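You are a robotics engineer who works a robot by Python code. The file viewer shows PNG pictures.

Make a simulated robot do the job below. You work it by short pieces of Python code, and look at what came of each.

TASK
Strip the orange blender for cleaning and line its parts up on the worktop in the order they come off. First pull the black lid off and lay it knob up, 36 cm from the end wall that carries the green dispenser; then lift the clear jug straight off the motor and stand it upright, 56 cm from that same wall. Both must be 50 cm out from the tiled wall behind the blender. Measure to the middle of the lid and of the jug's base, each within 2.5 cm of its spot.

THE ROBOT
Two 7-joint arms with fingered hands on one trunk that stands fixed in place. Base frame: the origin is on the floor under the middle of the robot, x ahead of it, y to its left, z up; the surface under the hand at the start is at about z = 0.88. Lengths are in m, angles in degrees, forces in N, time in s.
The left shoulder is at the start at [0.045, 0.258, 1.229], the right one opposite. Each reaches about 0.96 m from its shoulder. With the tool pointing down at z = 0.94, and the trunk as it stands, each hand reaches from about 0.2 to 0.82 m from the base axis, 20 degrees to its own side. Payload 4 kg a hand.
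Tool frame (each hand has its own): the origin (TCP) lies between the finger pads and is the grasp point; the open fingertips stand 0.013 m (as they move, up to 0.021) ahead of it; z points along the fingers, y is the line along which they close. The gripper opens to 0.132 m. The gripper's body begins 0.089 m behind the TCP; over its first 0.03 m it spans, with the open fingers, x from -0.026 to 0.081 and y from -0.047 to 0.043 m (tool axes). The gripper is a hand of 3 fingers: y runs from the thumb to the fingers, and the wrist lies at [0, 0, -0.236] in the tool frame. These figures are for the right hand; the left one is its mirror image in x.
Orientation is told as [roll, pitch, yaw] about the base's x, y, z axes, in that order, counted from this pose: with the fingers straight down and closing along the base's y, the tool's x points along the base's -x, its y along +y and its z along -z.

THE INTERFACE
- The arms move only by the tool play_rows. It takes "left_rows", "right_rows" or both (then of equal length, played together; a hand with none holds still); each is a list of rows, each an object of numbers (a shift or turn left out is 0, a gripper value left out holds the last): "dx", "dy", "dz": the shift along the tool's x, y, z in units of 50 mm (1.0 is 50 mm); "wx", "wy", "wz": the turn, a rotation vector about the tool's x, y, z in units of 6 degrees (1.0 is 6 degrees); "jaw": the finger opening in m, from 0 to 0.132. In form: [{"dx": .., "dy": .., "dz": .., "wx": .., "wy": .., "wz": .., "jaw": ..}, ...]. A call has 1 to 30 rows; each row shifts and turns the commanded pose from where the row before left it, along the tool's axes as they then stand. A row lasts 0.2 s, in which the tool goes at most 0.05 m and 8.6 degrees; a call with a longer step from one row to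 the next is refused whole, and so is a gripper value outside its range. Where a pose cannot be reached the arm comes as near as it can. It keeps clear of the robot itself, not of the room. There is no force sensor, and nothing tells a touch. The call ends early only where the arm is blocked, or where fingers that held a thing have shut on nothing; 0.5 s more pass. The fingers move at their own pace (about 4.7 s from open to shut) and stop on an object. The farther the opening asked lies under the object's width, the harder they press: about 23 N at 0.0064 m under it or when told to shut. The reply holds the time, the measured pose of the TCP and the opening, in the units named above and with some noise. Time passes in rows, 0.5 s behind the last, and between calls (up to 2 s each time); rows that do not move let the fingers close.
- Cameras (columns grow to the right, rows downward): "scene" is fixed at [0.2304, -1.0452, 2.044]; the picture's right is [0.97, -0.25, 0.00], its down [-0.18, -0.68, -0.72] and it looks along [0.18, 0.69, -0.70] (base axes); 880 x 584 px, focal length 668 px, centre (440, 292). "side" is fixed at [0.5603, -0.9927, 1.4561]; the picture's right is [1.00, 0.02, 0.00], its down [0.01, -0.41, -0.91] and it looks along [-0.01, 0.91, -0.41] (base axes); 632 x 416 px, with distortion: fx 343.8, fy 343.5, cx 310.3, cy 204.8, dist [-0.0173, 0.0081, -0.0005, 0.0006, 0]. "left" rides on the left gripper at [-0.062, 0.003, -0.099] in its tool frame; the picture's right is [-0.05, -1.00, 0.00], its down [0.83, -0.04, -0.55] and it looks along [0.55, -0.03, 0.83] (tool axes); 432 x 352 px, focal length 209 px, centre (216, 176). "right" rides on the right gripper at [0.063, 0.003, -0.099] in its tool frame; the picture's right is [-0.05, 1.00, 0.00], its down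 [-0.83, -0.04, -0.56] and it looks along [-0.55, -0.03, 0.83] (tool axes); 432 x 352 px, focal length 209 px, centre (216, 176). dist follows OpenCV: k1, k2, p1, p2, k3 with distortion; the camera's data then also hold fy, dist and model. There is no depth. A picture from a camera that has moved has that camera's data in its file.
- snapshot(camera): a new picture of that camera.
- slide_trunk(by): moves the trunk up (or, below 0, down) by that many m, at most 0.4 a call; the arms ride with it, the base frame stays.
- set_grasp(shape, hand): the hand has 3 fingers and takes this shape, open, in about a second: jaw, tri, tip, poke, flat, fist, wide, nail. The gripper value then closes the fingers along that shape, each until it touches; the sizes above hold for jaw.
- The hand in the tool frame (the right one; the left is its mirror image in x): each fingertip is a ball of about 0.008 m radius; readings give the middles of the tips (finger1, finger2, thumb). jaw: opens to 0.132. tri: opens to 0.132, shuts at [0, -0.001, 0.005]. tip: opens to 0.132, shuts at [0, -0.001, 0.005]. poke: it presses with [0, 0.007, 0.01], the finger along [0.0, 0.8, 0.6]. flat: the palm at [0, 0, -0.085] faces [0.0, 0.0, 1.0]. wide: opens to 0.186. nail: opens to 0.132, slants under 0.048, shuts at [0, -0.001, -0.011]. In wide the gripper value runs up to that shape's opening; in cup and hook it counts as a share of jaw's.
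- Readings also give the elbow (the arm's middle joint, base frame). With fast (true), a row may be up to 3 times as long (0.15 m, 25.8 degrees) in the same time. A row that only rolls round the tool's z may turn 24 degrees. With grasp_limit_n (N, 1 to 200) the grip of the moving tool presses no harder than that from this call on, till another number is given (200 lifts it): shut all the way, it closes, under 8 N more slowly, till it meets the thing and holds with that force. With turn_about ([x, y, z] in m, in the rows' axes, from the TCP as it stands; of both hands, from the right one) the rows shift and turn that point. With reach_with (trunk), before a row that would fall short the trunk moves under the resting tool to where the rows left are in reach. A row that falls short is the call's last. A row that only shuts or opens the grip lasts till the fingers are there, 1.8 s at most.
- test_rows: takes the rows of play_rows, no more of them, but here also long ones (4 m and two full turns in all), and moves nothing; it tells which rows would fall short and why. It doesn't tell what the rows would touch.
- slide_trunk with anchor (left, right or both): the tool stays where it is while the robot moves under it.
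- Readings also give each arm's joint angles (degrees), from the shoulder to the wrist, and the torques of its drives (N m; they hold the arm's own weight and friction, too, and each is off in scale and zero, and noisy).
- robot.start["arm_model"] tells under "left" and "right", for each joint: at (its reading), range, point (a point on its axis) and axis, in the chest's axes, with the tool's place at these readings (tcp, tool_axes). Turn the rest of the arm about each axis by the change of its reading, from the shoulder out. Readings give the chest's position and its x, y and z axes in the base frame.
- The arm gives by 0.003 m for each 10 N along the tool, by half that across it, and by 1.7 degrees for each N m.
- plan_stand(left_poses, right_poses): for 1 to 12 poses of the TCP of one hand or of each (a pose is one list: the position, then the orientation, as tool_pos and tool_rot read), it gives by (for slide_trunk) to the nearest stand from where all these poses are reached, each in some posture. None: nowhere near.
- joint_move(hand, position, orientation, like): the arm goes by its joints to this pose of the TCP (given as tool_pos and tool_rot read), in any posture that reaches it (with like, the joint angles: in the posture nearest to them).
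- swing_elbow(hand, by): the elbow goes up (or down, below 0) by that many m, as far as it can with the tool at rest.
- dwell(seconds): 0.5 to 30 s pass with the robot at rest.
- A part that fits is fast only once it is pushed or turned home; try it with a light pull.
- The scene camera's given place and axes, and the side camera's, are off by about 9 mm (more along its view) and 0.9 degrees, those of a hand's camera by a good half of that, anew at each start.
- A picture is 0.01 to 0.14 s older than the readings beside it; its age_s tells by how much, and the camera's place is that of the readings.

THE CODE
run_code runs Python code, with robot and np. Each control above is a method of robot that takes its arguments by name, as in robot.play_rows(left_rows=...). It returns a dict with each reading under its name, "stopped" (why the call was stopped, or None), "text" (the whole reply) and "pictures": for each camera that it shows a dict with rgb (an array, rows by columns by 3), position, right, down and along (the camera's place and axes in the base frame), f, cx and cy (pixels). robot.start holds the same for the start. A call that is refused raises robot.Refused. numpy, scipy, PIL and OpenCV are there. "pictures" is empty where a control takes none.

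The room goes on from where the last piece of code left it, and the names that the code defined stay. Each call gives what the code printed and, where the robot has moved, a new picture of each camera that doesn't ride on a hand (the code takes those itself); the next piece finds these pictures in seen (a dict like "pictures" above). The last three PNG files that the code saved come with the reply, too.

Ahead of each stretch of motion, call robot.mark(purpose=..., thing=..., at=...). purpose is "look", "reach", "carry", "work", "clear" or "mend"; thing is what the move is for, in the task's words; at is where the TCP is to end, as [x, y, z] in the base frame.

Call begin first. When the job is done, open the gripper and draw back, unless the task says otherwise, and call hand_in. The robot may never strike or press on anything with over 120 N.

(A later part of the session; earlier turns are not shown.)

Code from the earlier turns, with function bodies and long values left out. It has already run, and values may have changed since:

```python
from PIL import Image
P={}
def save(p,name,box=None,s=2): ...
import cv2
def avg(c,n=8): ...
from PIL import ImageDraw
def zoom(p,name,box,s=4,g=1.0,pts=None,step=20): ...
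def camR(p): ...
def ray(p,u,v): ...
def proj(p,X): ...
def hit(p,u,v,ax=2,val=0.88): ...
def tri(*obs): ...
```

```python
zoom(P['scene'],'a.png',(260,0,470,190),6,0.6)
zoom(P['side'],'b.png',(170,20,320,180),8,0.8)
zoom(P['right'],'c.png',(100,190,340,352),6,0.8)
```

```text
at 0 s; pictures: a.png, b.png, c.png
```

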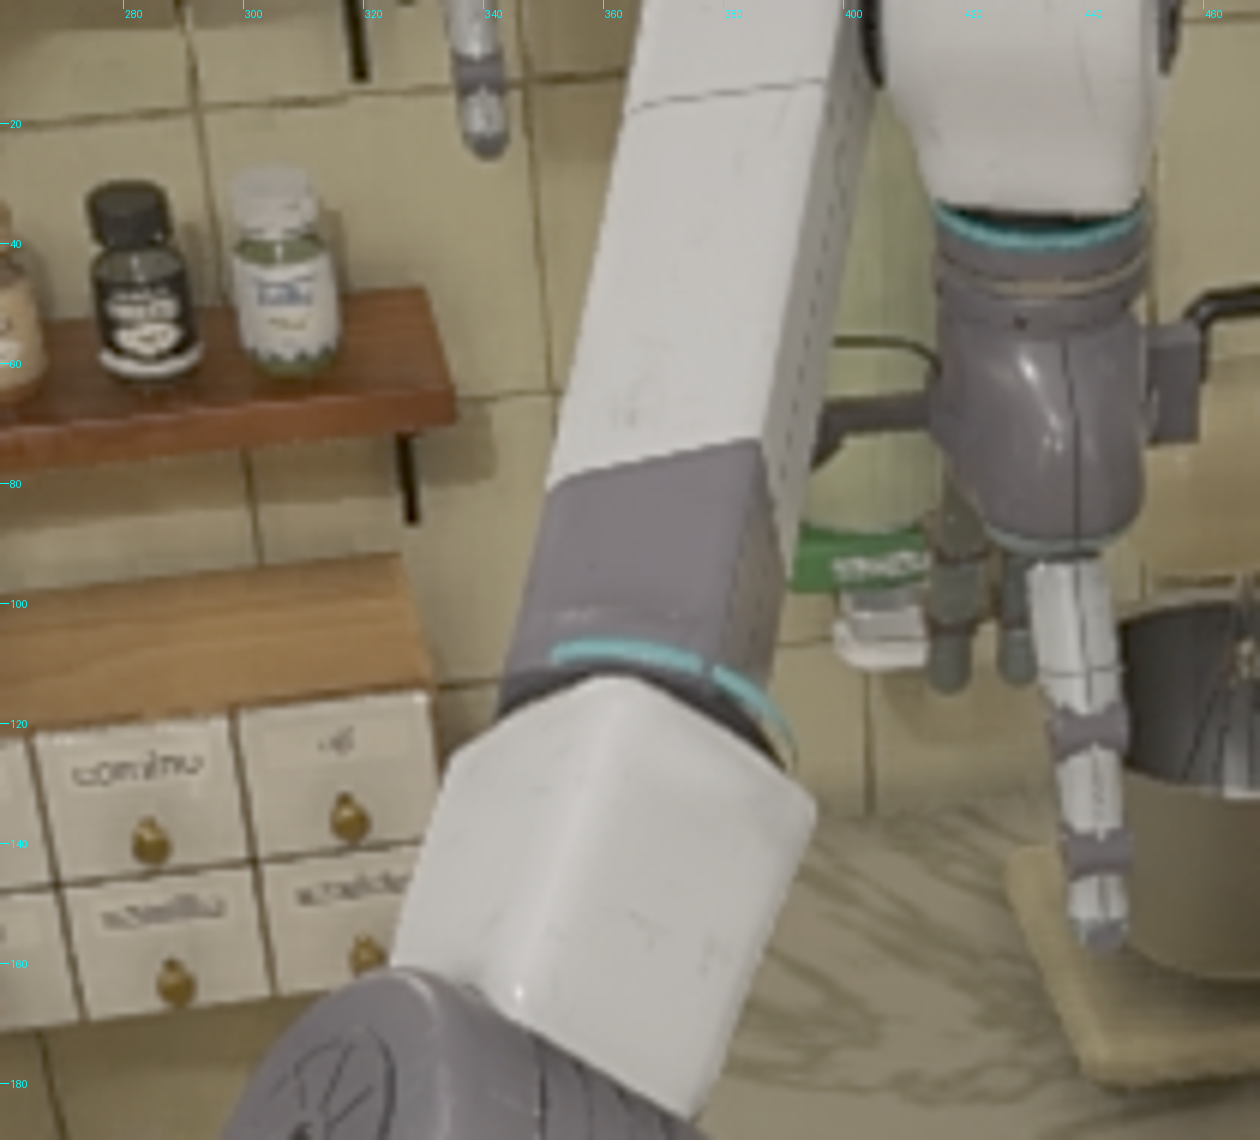

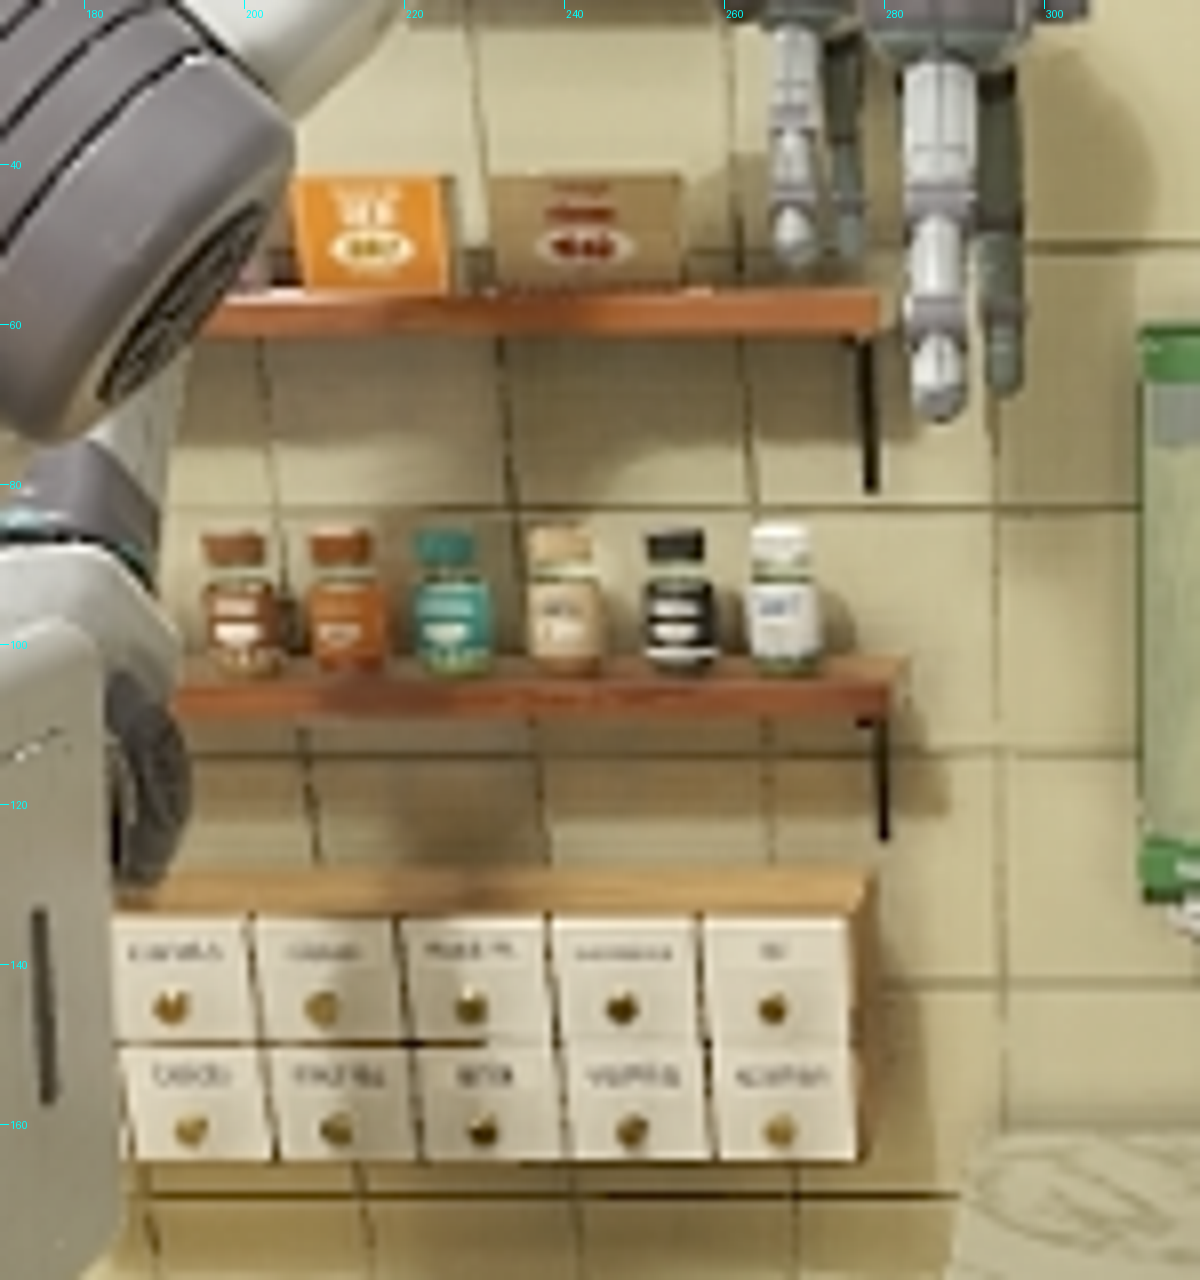

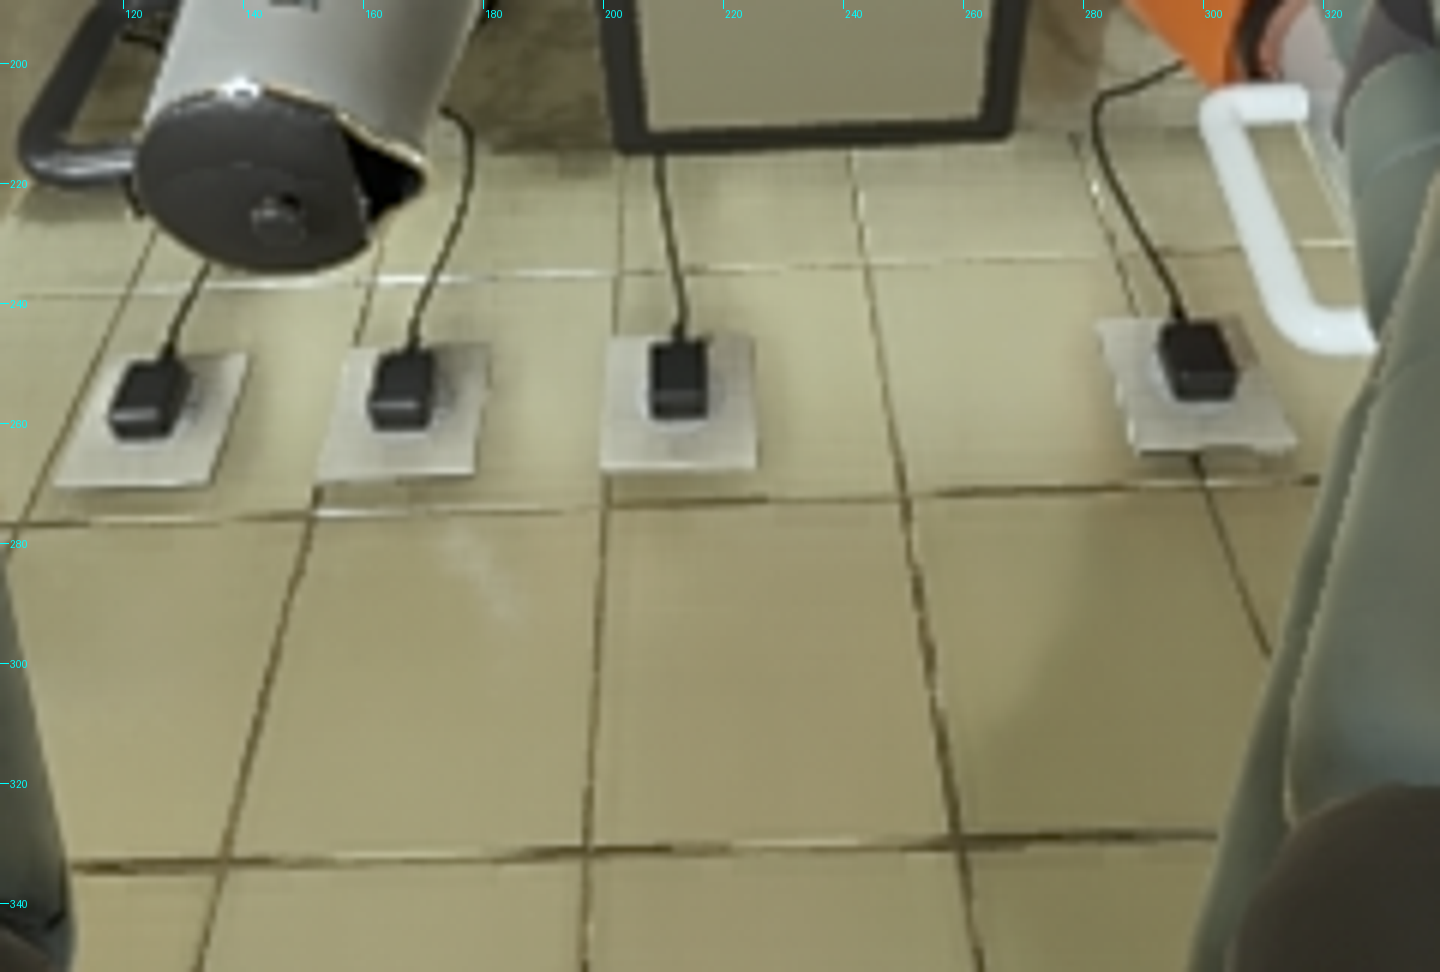

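```python
def Z(b0,b1,s): return lambda x,y:(x/s+b0-.5,y/s+b1-.5)
s1=Z(370,270,6);d1=Z(230,190,7);r1=Z(80,10,6);l1=Z(260,0,7);s2=Z(480,80,6);d2=Z(270,20,5);s3=Z(260,0,6);d3=Z(170,20,8);l2=Z(0,0,6);r2=Z(100,190,6)
for q in [(904,497),(606,506),(314,516),(957,842),(588,851),(226,860),(866,263),(616,272),(1208,485)]: print('r',q,hit(P['right'],*r2(*q),0,1.03))
for q in [(938,950),(780,722),(650,527),(1110,1178)]: print('s',q,hit(P['scene'],*s2(*q),0,1.03))
for q in [(527,82),(549,394),(195,108)]: print('s',q,hit(P['scene'],*s3(*q),1,.86))
for q in [(995,510),(998,752),(1002,984),(754,508),(513,508),(767,754),(537,755)]: print('d',q,hit(P['side'],*d3(*q),1,.86))
print(hit(P['left'],*l2(313,156),1,.86))
zoom(P['side'],'a.png',(400,0,632,220),6,0.9)
zoom(P['side'],'b.png',(430,190,632,416),6,0.9)
zoom(P['scene'],'c.png',(640,280,860,540),5,0.7)
```

```text
r (904, 497) [1.03   0.0721 1.1438]
r (606, 506) [ 1.03   -0.0794  1.1439]
r (314, 516) [ 1.03   -0.2299  1.1446]
r (957, 842) [1.03   0.0736 1.2937]
r (588, 851) [ 1.03   -0.0774  1.2941]
r (226, 860) [ 1.03   -0.2279  1.2946]
r (866, 263) [1.03   0.0694 0.9923]
r (616, 272) [ 1.03   -0.0828  0.9925]
r (1208, 485) [1.03   0.2249 1.1422]
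s (938, 950) [1.03   0.0806 0.9745]
s (780, 722) [1.03   0.2368 0.98  ]
s (650, 527) [1.03   0.3819 0.9883]
s (1110, 1178) [ 1.03   -0.0662  0.9767]
s (527, 82) [0.4565 0.86   1.2907]
s (549, 394) [0.4526 0.86   1.1371]
s (195, 108) [0.302  0.86   1.2942]
d (995, 510) [0.4457 0.86   1.2957]
d (998, 752) [0.4448 0.86   1.1438]
d (1002, 984) [0.4446 0.86   0.9878]
d (754, 508) [0.2914 0.86   1.2969]
d (513, 508) [0.1364 0.86   1.297 ]
d (767, 754) [0.2915 0.86   1.1422]
d (537, 755) [0.1383 0.86   1.1413]
[0.4454 0.86   0.9728]
at 0 s; pictures: a.png, b.png, c.png
```

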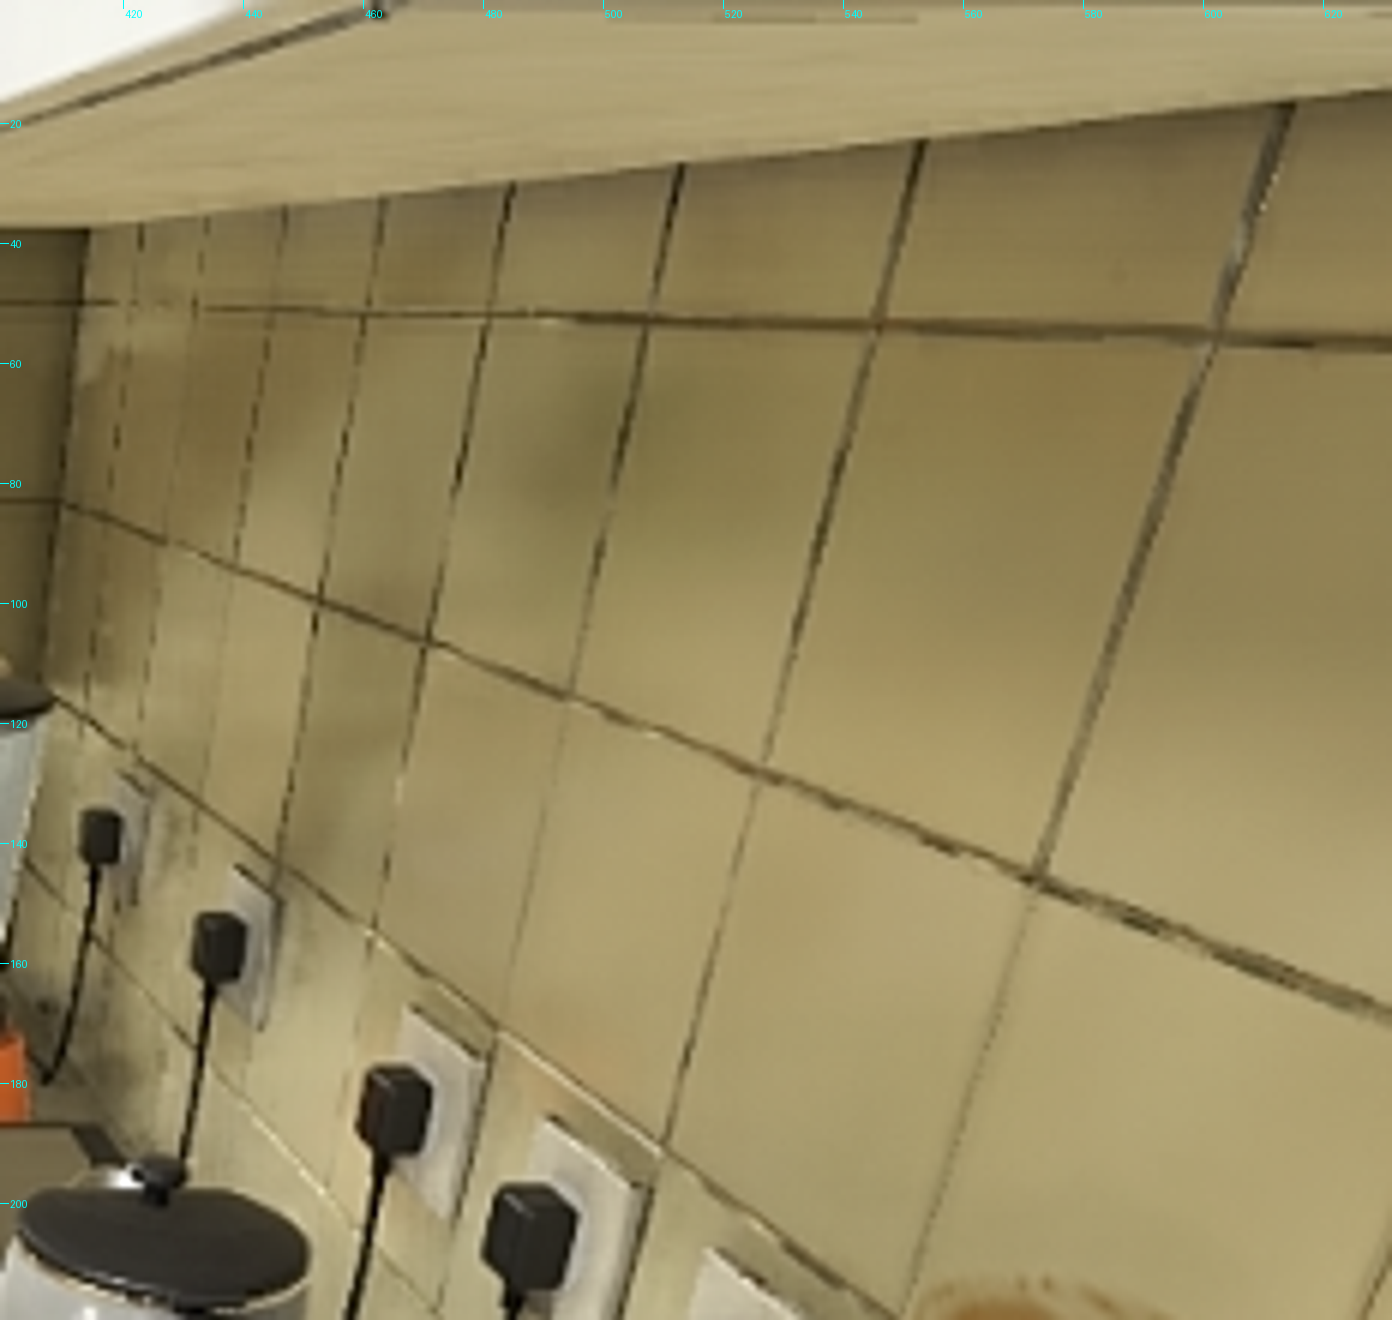

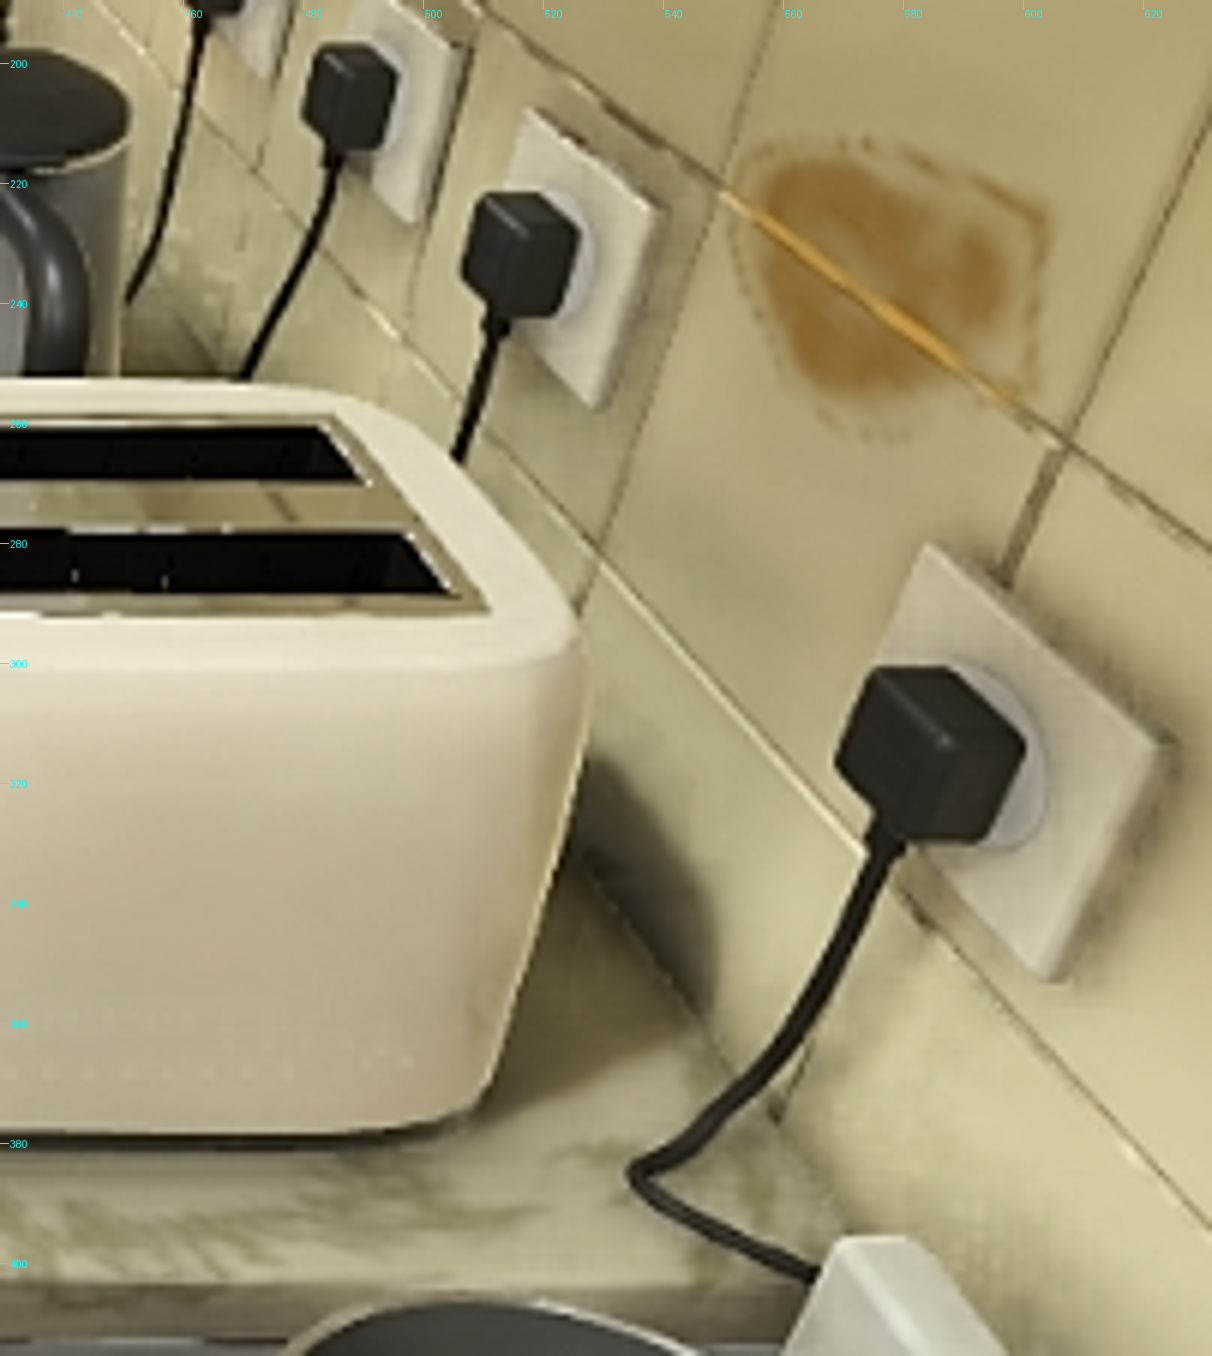

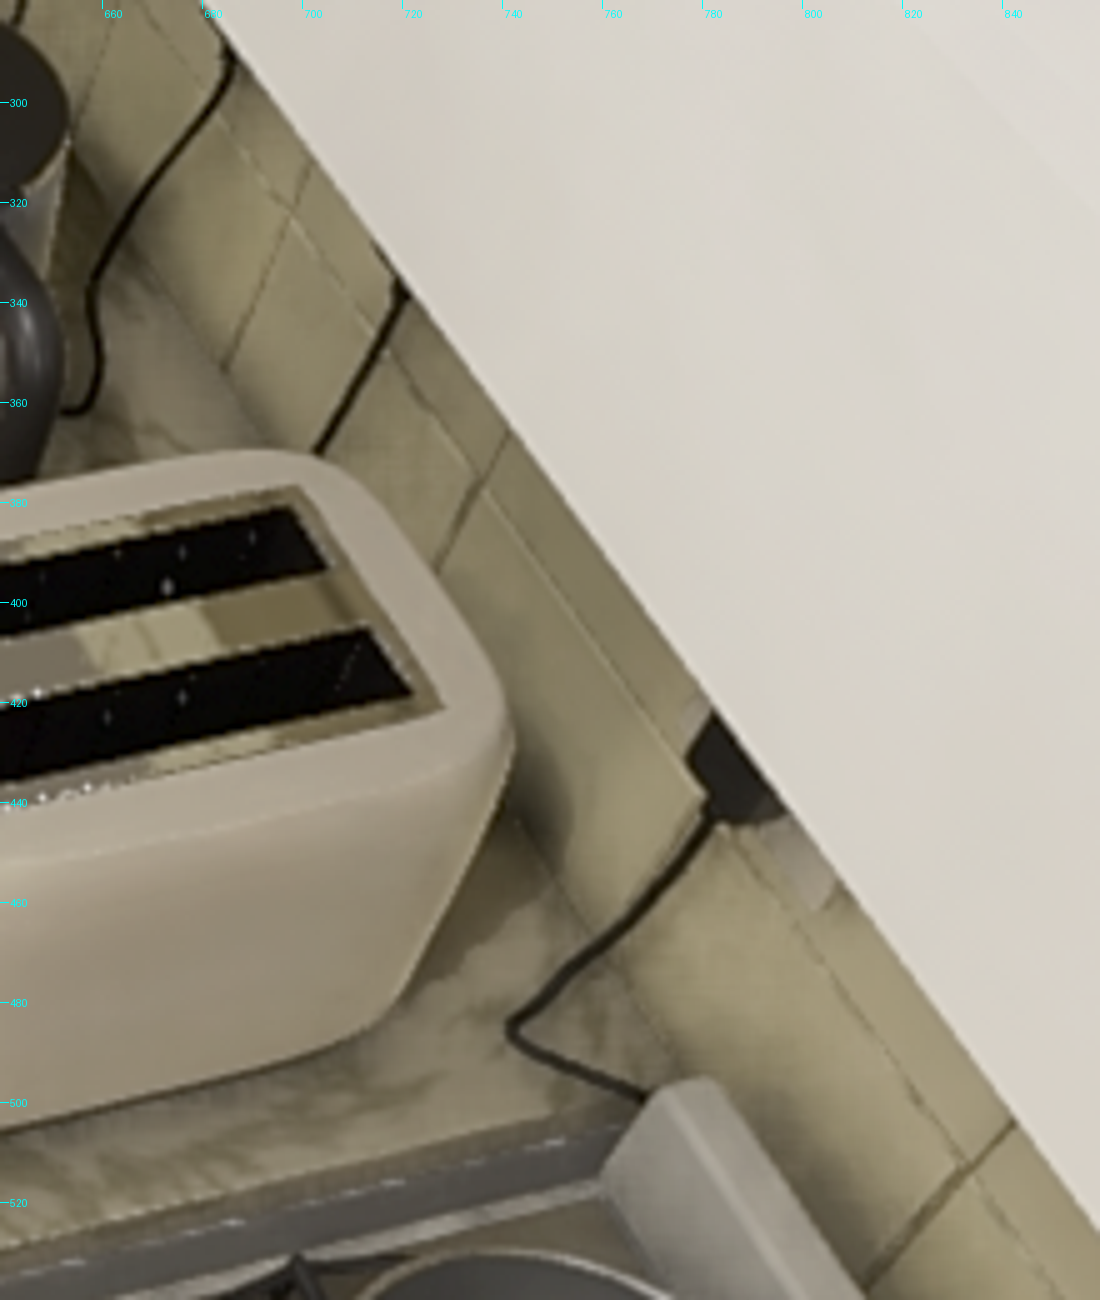

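```python
from scipy.spatial.transform import Rotation as Ro
from scipy.optimize import least_squares
d4=Z(400,0,6);d5=Z(430,190,6);s4=Z(640,280,5)
R0=np.diag([-1.,1,-1])
def rotm(rpy): return Ro.from_euler('xyz',rpy,degrees=True).as_matrix()@R0
def rpy(R): return Ro.from_matrix(R@R0.T).as_euler('xyz',degrees=True)
S=robot.start
def tips(r,h): return np.array(r[h+'_tool_pos'])+np.array(r[h+'_fingertips'])@rotm(r[h+'_tool_rot']).T
TR=tips(S,'right');TL=tips(S,'left')
free={
'A':dict(scene=s1(374,400),side=d1(420,360),right=r1(711,321),left=l1(1120,214)),
'B':dict(scene=s1(720,336),side=d1(730,360),right=r1(735,641)),
'C':dict(scene=s1(954,910),side=d1(765,765),right=r1(184,666)),
'D':dict(scene=s1(561,992),right=r1(88,354)),
'seam':dict(scene=s1(156,137),side=d1(345,208),right=r1(1102,157),left=l1(606,354)),
'spot':dict(scene=s1(972,396),side=d1(936,433),right=r1(661,798)),
'g1':dict(scene=s2(406,1215),side=d2(537,950),right=r1(750,978)),
'g2':dict(scene=s2(250,917),side=d2(493,842),right=r1(1124,962)),
'g3':dict(scene=s2(593,862),side=d2(708,842),right=r1(1102,1198)),
'k1':dict(scene=s3(350,820),side=d3(773,1009),left=l2(802,579)),
'k2':dict(scene=s3(151,845),side=d3(622,1008),left=l2(840,798)),
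'k3':dict(side=d3(470,1008),left=l2(870,979)),
'k4':dict(scene=s3(367,958),side=d3(780,1131),left=l2(858,536)),
'k5':dict(scene=s3(176,986),side=d3(632,1131),left=l2(884,736)),
'k6':dict(side=d3(484,1131),left=l2(907,906)),
'corner':dict(side=d3(975,1135),left=l2(490,222)),
'box':dict(scene=s3(402,552),side=d3(876,872)),
'shb':dict(scene=s3(425,287),side=d3(908,657)),
'shf':dict(scene=s3(455,390),side=d3(890,683),left=l2(300,432)),
't1':dict(scene=s4(446,708),side=d5(493,612)),
't2':dict(scene=s4(300,485),side=d5(335,414)),
'knob':dict(scene=s2(363,120),side=d2(602,441)),
'kk':dict(scene=s2(868,1232),side=d2(781,876),right=r2(277,218)),
}
known=[(TR[2],'scene',s3(1101,925)),(TR[2],'side',d3(938,395)),(TR[0],'scene',s3(948,670)),(TR[1],'scene',s3(1018,663)),(TR[1],'side',d3(1003,375)),(TL[2],'scene',s3(486,137)),(TL[2],'side',d3(795,248))]
bw=[('right',r2(*q),i,j) for q,i,j in [((904,497),0,1),((606,506),-1,1),((314,516),-2,1),((957,842),0,2),((588,851),-1,2),((226,860),-2,2),((866,263),0,0),((616,272),-1,0),((1208,485),1,1)]]
bw+=[('scene',s2(*q),i,j) for q,i,j in [((938,950),0,0),((780,722),1,0),((650,527),2,0),((1110,1178),-1,0)]]
bw+=[('scene',s4(*q),i,j) for q,i,j in [((292,215),-2,0),((481,482),-3,0),((966,1167),-5,0)]]
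bw+=[('side',d4(*q),i,j) for q,i,j in [((273,311),2,3),((366,314),1,3),((320,600),1,2),((279,868),1,1),((489,316),0,3),((429,641),0,2),((372,936),0,1),((651,320),-1,3),((571,696),-1,2),((497,1028),-1,1),((880,326),-2,3),((762,771),-2,2),((664,1152),-2,1),((1218,338),-3,3),((1038,879),-3,2)]]
bw+=[('side',d5(*q),i,j) for q,i,j in [((720,192),-3,1),((1063,441),-4,1),((599,556),-3,0),((404,342),-2,0)]]
ew=[('scene',s3(527,82),0,2),('scene',s3(549,394),0,1),('scene',s3(195,108),-1,2),('left',l2(313,156),0,0)]
ew+=[('side',d3(*q),i,j) for q,i,j in [((995,510),0,2),((998,752),0,1),((1002,984),0,0),((754,508),-1,2),((513,508),-2,2),((767,754),-1,1),((537,755),-2,1)]]
ew+=[('side',d2(*q),i,j) for q,i,j in [((272,153),1,3),((430,153),2,3),((588,153),3,3),((424,318),2,2),((574,318),3,2)]]
cams=['scene','side','left','right']
def adj(p,x):
    q=dict(p);R=Ro.from_rotvec(x[3:6]).as_matrix()@camR(p)
    q['position']=np.array(p['position'])+x[:3];q['right'],q['down'],q['along']=R.T;return q
names=list(free)
X0=np.array([tri(*[(P[c],*uv) for c,uv in free[n].items()])[0] for n in names])
def unpack(x):
    C={c:adj(P[c],x[6*i:6*i+6]) for i,c in enumerate(cams)}
    return C,x[24:33],dict(zip(names,x[33:].reshape(-1,3)))
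def res(x,off=0):
    C,(psi,xw,yw,y0,x0,z0,T,zt,Tz),X=unpack(x);r=[]
    Rz=Ro.from_euler('z',psi).as_matrix();sg=.5
    for i,c in enumerate(cams):
        k=1 if i<2 else .55
        r+=list(x[6*i:6*i+3]/(.007*k))+list(x[6*i+3:6*i+6]/(np.radians(.6)*k))
    for n in names:
        for c,uv in free[n].items(): r+=list((proj(C[c],X[n])[0]-uv-off)/sg)
    for Y,c,uv in known: r+=list((proj(C[c],Y)[0]-uv-off)/sg)
    for c,uv,i,j in bw: r+=list((proj(C[c],Rz@[xw,y0+i*T,z0+j*Tz])[0]-uv-off)/sg)
    for c,uv,i,j in ew: r+=list((proj(C[c],Rz@[x0+i*T,yw,z0+j*Tz])[0]-uv-off)/sg)
    for uv,j in [(d4(75,303),3),(d4(62,503),2)]: r+=list((proj(C['side'],Rz@[xw,yw,z0+j*Tz])[0]-uv-off)/sg)
    for n in ['seam','spot','corner']: r.append((X[n][2]-zt)/.001)
    return np.array(r)
x0=np.r_[np.zeros(24),[0,1.03,.86,.075,.445,.99,.152,.88,.152],X0.ravel()]
for off in (0,.5):
    sol=least_squares(res,x0,args=(off,),loss='soft_l1')
    C,g,X=unpack(sol.x)
    cov=np.linalg.inv(sol.jac.T@sol.jac)
    print(off,sol.cost,g,np.sqrt(np.diag(cov))[24:33]);print(sol.x[:24].reshape(4,6))
    for n in names: print(n,X[n])
```

```text
0 39.03838325774755 [-0.0004  1.0348  0.847   0.088   0.4482  0.9844  0.1527  0.8804  0.1532] [0.0026 0.0026 0.005  0.0034 0.0015 0.0025 0.0006 0.0029 0.0008]
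[[ 0.0048  0.0007  0.0053 -0.0065 -0.01    0.0099]
 [ 0.0018 -0.0005 -0.0008 -0.0032  0.0013 -0.0009]
 [ 0.0008 -0.0024 -0.0017 -0.0031  0.0001 -0.0066]
 [-0.0016  0.0078  0.0021  0.0085  0.0042  0.0059]]
A [ 0.4806 -0.0373  0.8876]
B [ 0.6214 -0.0383  0.8895]
C [ 0.6206 -0.3161  0.8894]
D [ 0.4799 -0.3141  0.8872]
seam [0.4285 0.1317 0.8803]
spot [ 0.7099 -0.0853  0.8808]
g1 [ 0.7512 -0.0367  1.0011]
g2 [0.7501 0.143  1.0025]
g3 [0.9018 0.1442 1.0026]
k1 [0.3146 0.6869 1.0097]
k2 [0.2198 0.6865 1.0095]
k3 [0.1248 0.6871 1.009 ]
k4 [0.3147 0.6867 0.9311]
k5 [0.2199 0.6883 0.9288]
k6 [0.1243 0.6893 0.9285]
corner [0.4282 0.8441 0.8802]
box [0.3657 0.8505 1.0599]
shb [0.3911 0.8406 1.2002]
shf [0.3907 0.7372 1.1976]
t1 [ 0.9025 -0.5123  1.0712]
t2 [ 0.9018 -0.4116  1.0725]
knob [0.8396 0.3342 1.2492]
kk [ 0.8392 -0.196   1.1195]
0.5 38.855535806323445 [-0.0005  1.0349  0.8465  0.0879  0.4481  0.9844  0.1526  0.8803  0.1532] [0.0026 0.0026 0.005  0.0034 0.0015 0.0025 0.0006 0.0029 0.0008]
[[ 0.0044  0.0011  0.0058 -0.0062 -0.0099  0.0103]
 [ 0.0019 -0.0008 -0.0006 -0.002   0.0016  0.0004]
 [ 0.0011 -0.0019 -0.0027 -0.0027 -0.0011 -0.0066]
 [-0.0022  0.0068  0.0016  0.0077  0.0051  0.0055]]
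A [ 0.4807 -0.0376  0.8875]
B [ 0.6216 -0.0384  0.8894]
C [ 0.6208 -0.3163  0.8895]
D [ 0.4799 -0.3145  0.8875]
seam [0.4286 0.1314 0.8801]
spot [ 0.7101 -0.0854  0.8806]
g1 [ 0.7513 -0.0369  1.001 ]
g2 [0.7503 0.1429 1.0024]
g3 [0.902  0.1441 1.0024]
k1 [0.3147 0.6862 1.0097]
k2 [0.2199 0.6857 1.0096]
k3 [0.1249 0.6861 1.0089]
k4 [0.3148 0.686  0.931 ]
k5 [0.22   0.6874 0.9288]
k6 [0.1243 0.6883 0.9285]
corner [0.4283 0.8435 0.8801]
box [0.3659 0.8501 1.0598]
shb [0.3912 0.8401 1.2001]
shf [0.3908 0.7368 1.1975]
t1 [ 0.9026 -0.5122  1.0712]
t2 [ 0.902  -0.4115  1.0725]
knob [0.8397 0.3341 1.249 ]
kk [ 0.8393 -0.1962  1.1195]
at 0 s; pictures: none, as the robot has not moved
```

```python
sol=least_squares(res,x0,args=(0,),loss='soft_l1');C,g,X=unpack(sol.x);CX=sol.x[:24].reshape(4,6).copy()
for c in ['scene','side']:
    C[c]['rgb']=avg(c,16)['rgb']
zoom(C['scene'],'a.png',(495,85,585,205),11,0.5,step=10)
zoom(C['side'],'b.png',(355,98,420,190),14,0.7,step=10)
print('cab bottom at wall',hit(C['side'],*d4(88,229),1,.847),hit(C['side'],*d4(922,139),0,1.034),hit(C['side'],*d4(1290,102),0,1.034))
print('cab front',hit(C['side'],*d2(400,88),1,.847),hit(C['side'],*d2(386,85),1,.847))
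for q in [s2(475,5),s2(722,315),s2(1055,748)]: print(hit(C['scene'],*q,2,1.50))
print('handle',tri((C['scene'],*s2(438,375)),(C['side'],*d2(622,540)),(C['right'],*r2(1305,325))))
print('handle low',tri((C['scene'],*s2(395,622)),(C['side'],*d2(603,708)),(C['right'],*r2(1222,110))))
print('handle low root',tri((C['scene'],*s2(360,575)),(C['side'],*d2(596,697)),(C['right'],*r2(1305,103))))
```

```text
cab bottom at wall [1.033  0.847  1.4991] [ 1.034  -0.216   1.5011] [ 1.034  -0.3703  1.5005]
cab front [0.7223 0.847  1.5016] [0.7087 0.847  1.5042]
[ 0.7051 -0.0416  1.5   ]
[ 0.7058 -0.2157  1.5   ]
[ 0.7038 -0.4057  1.5   ]
handle (array([0.8371, 0.2257, 1.1968]), [array([-0.1, -0.1]), array([-0.2,  0.3]), array([0.1, 0.6])])
handle low (array([0.8395, 0.2381, 1.0705]), [array([-0.3, -0.2]), array([0.2, 0.1]), array([-0.2, -0. ])])
handle low root (array([0.8412, 0.2793, 1.0662]), [array([ 0.3, -0.2]), array([-0.2,  0.1]), array([-0., -0.])])
at 0 s; pictures: a.png, b.png
```

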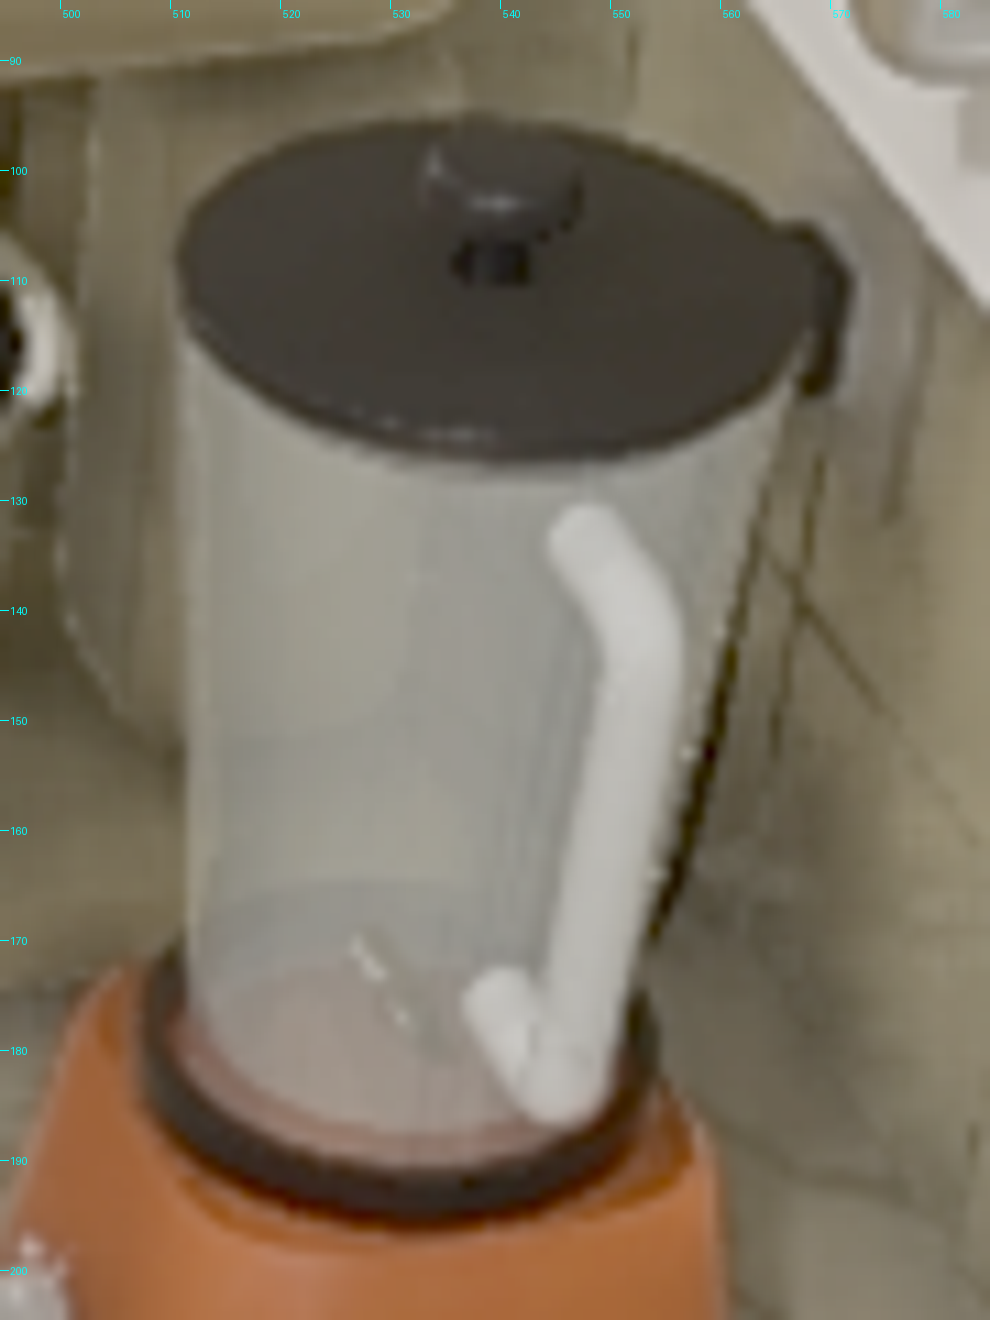

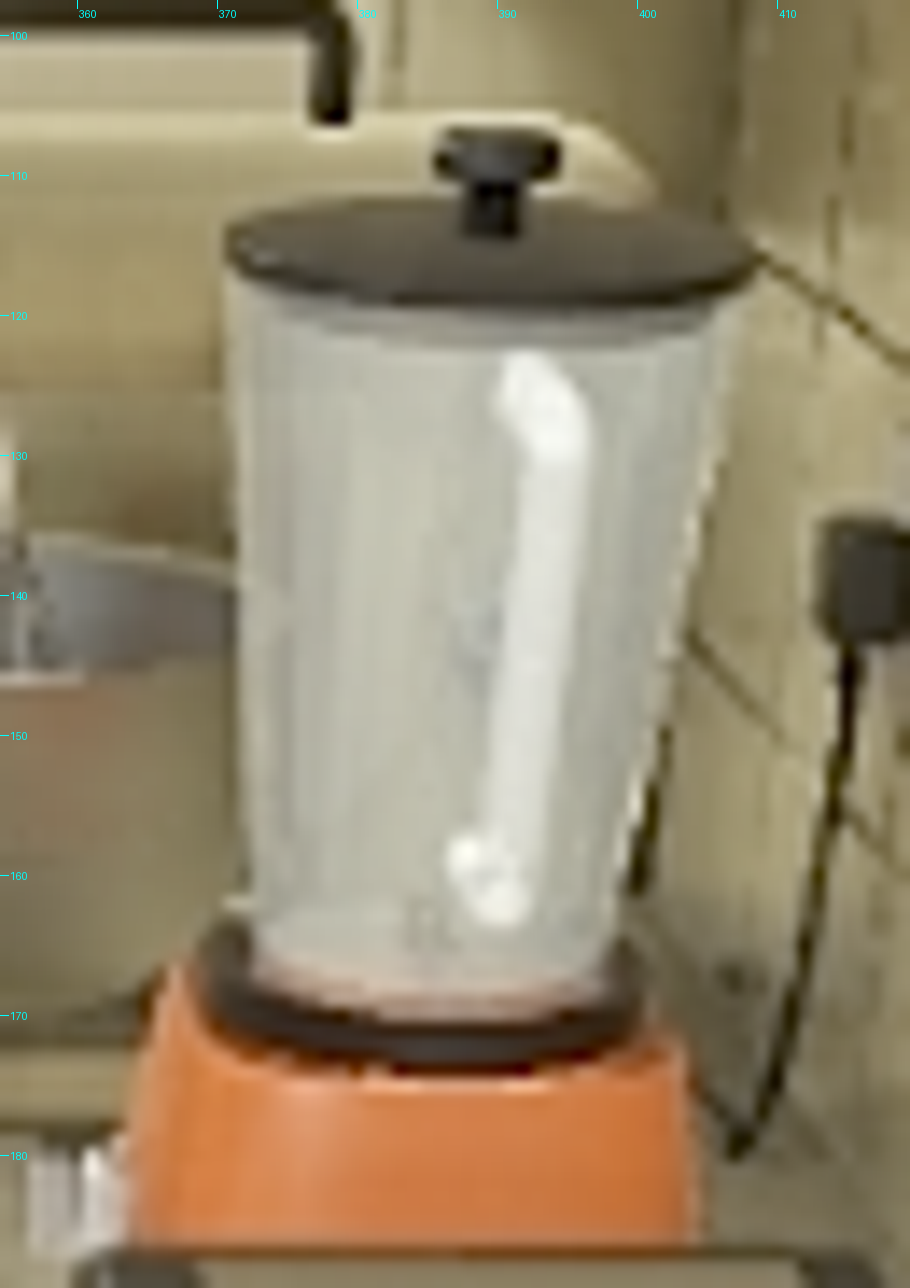

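```python
s5=Z(495,85,11);d6=Z(355,98,14)
def circ(c,r,z,n=60):
    t=np.linspace(0,2*np.pi,n,endpoint=False);return np.c_[c[0]+r*np.cos(t),c[1]+r*np.sin(t),np.full(n,z)]
print(tri((C['scene'],*s5(492,268)),(C['side'],*d6(492,232))))
print(tri((C['scene'],*s5(503,190)),(C['side'],*d6(497,153))))
bc=np.array([.8385,.330])
for nm,q in [('knobL',(434,156)),('knobR',(561,156)),('ktop',(497,135)),('kbot',(497,174)),('stemL',(465,210)),('stemR',(522,210)),('stembase',(492,232)),('lidL',(226,245)),('lidR',(757,252)),('jugTL',(227,275)),('jugTR',(744,275)),('jugBL',(252,950)),('jugBR',(612,950)),('ringL',(192,965)),('ringR',(650,975))]:
    print(nm,hit(C['side'],*d6(*q),1,bc[1]))
M=np.r_[circ(bc,.0715,1.218),circ(bc,.017,1.246,20),circ(bc,.066,1.019),circ(bc,.066,1.007),circ(bc,.051,1.007),circ(bc,.062,1.203)]
zoom(C['scene'],'a.png',(495,85,585,205),11,0.5,step=10,pts=proj(C['scene'],M))
zoom(C['side'],'b.png',(355,98,420,190),14,0.7,step=10,pts=proj(C['side'],M))
zoom(C['right'],'c.png',(270,100,432,270),7,0.7,step=10,pts=proj(C['right'],M))
```

```text
(array([0.8398, 0.3311, 1.226 ]), [array([ 0.3, -0.1]), array([-0.2,  0.1])])
(array([0.8383, 0.327 , 1.2474]), [array([ 0.3, -0.2]), array([-0.2,  0.1])])
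knobL [0.8229 0.33   1.2465]
knobR [0.8568 0.33   1.2466]
ktop [0.8392 0.33   1.252 ]
kbot [0.8402 0.33   1.2418]
stemL [0.8325 0.33   1.2323]
stemR [0.8478 0.33   1.2324]
stembase [0.8403 0.33   1.2265]
lidL [0.7691 0.33   1.2229]
lidR [0.912  0.33   1.2214]
jugTL [0.7699 0.33   1.2149]
jugTR [0.9092 0.33   1.2153]
jugBL [0.7906 0.33   1.0241]
jugBR [0.8935 0.33   1.0245]
ringL [0.7738 0.33   1.0195]
ringR [0.9052 0.33   1.017 ]
at 0 s; pictures: a.png, b.png, c.png
```

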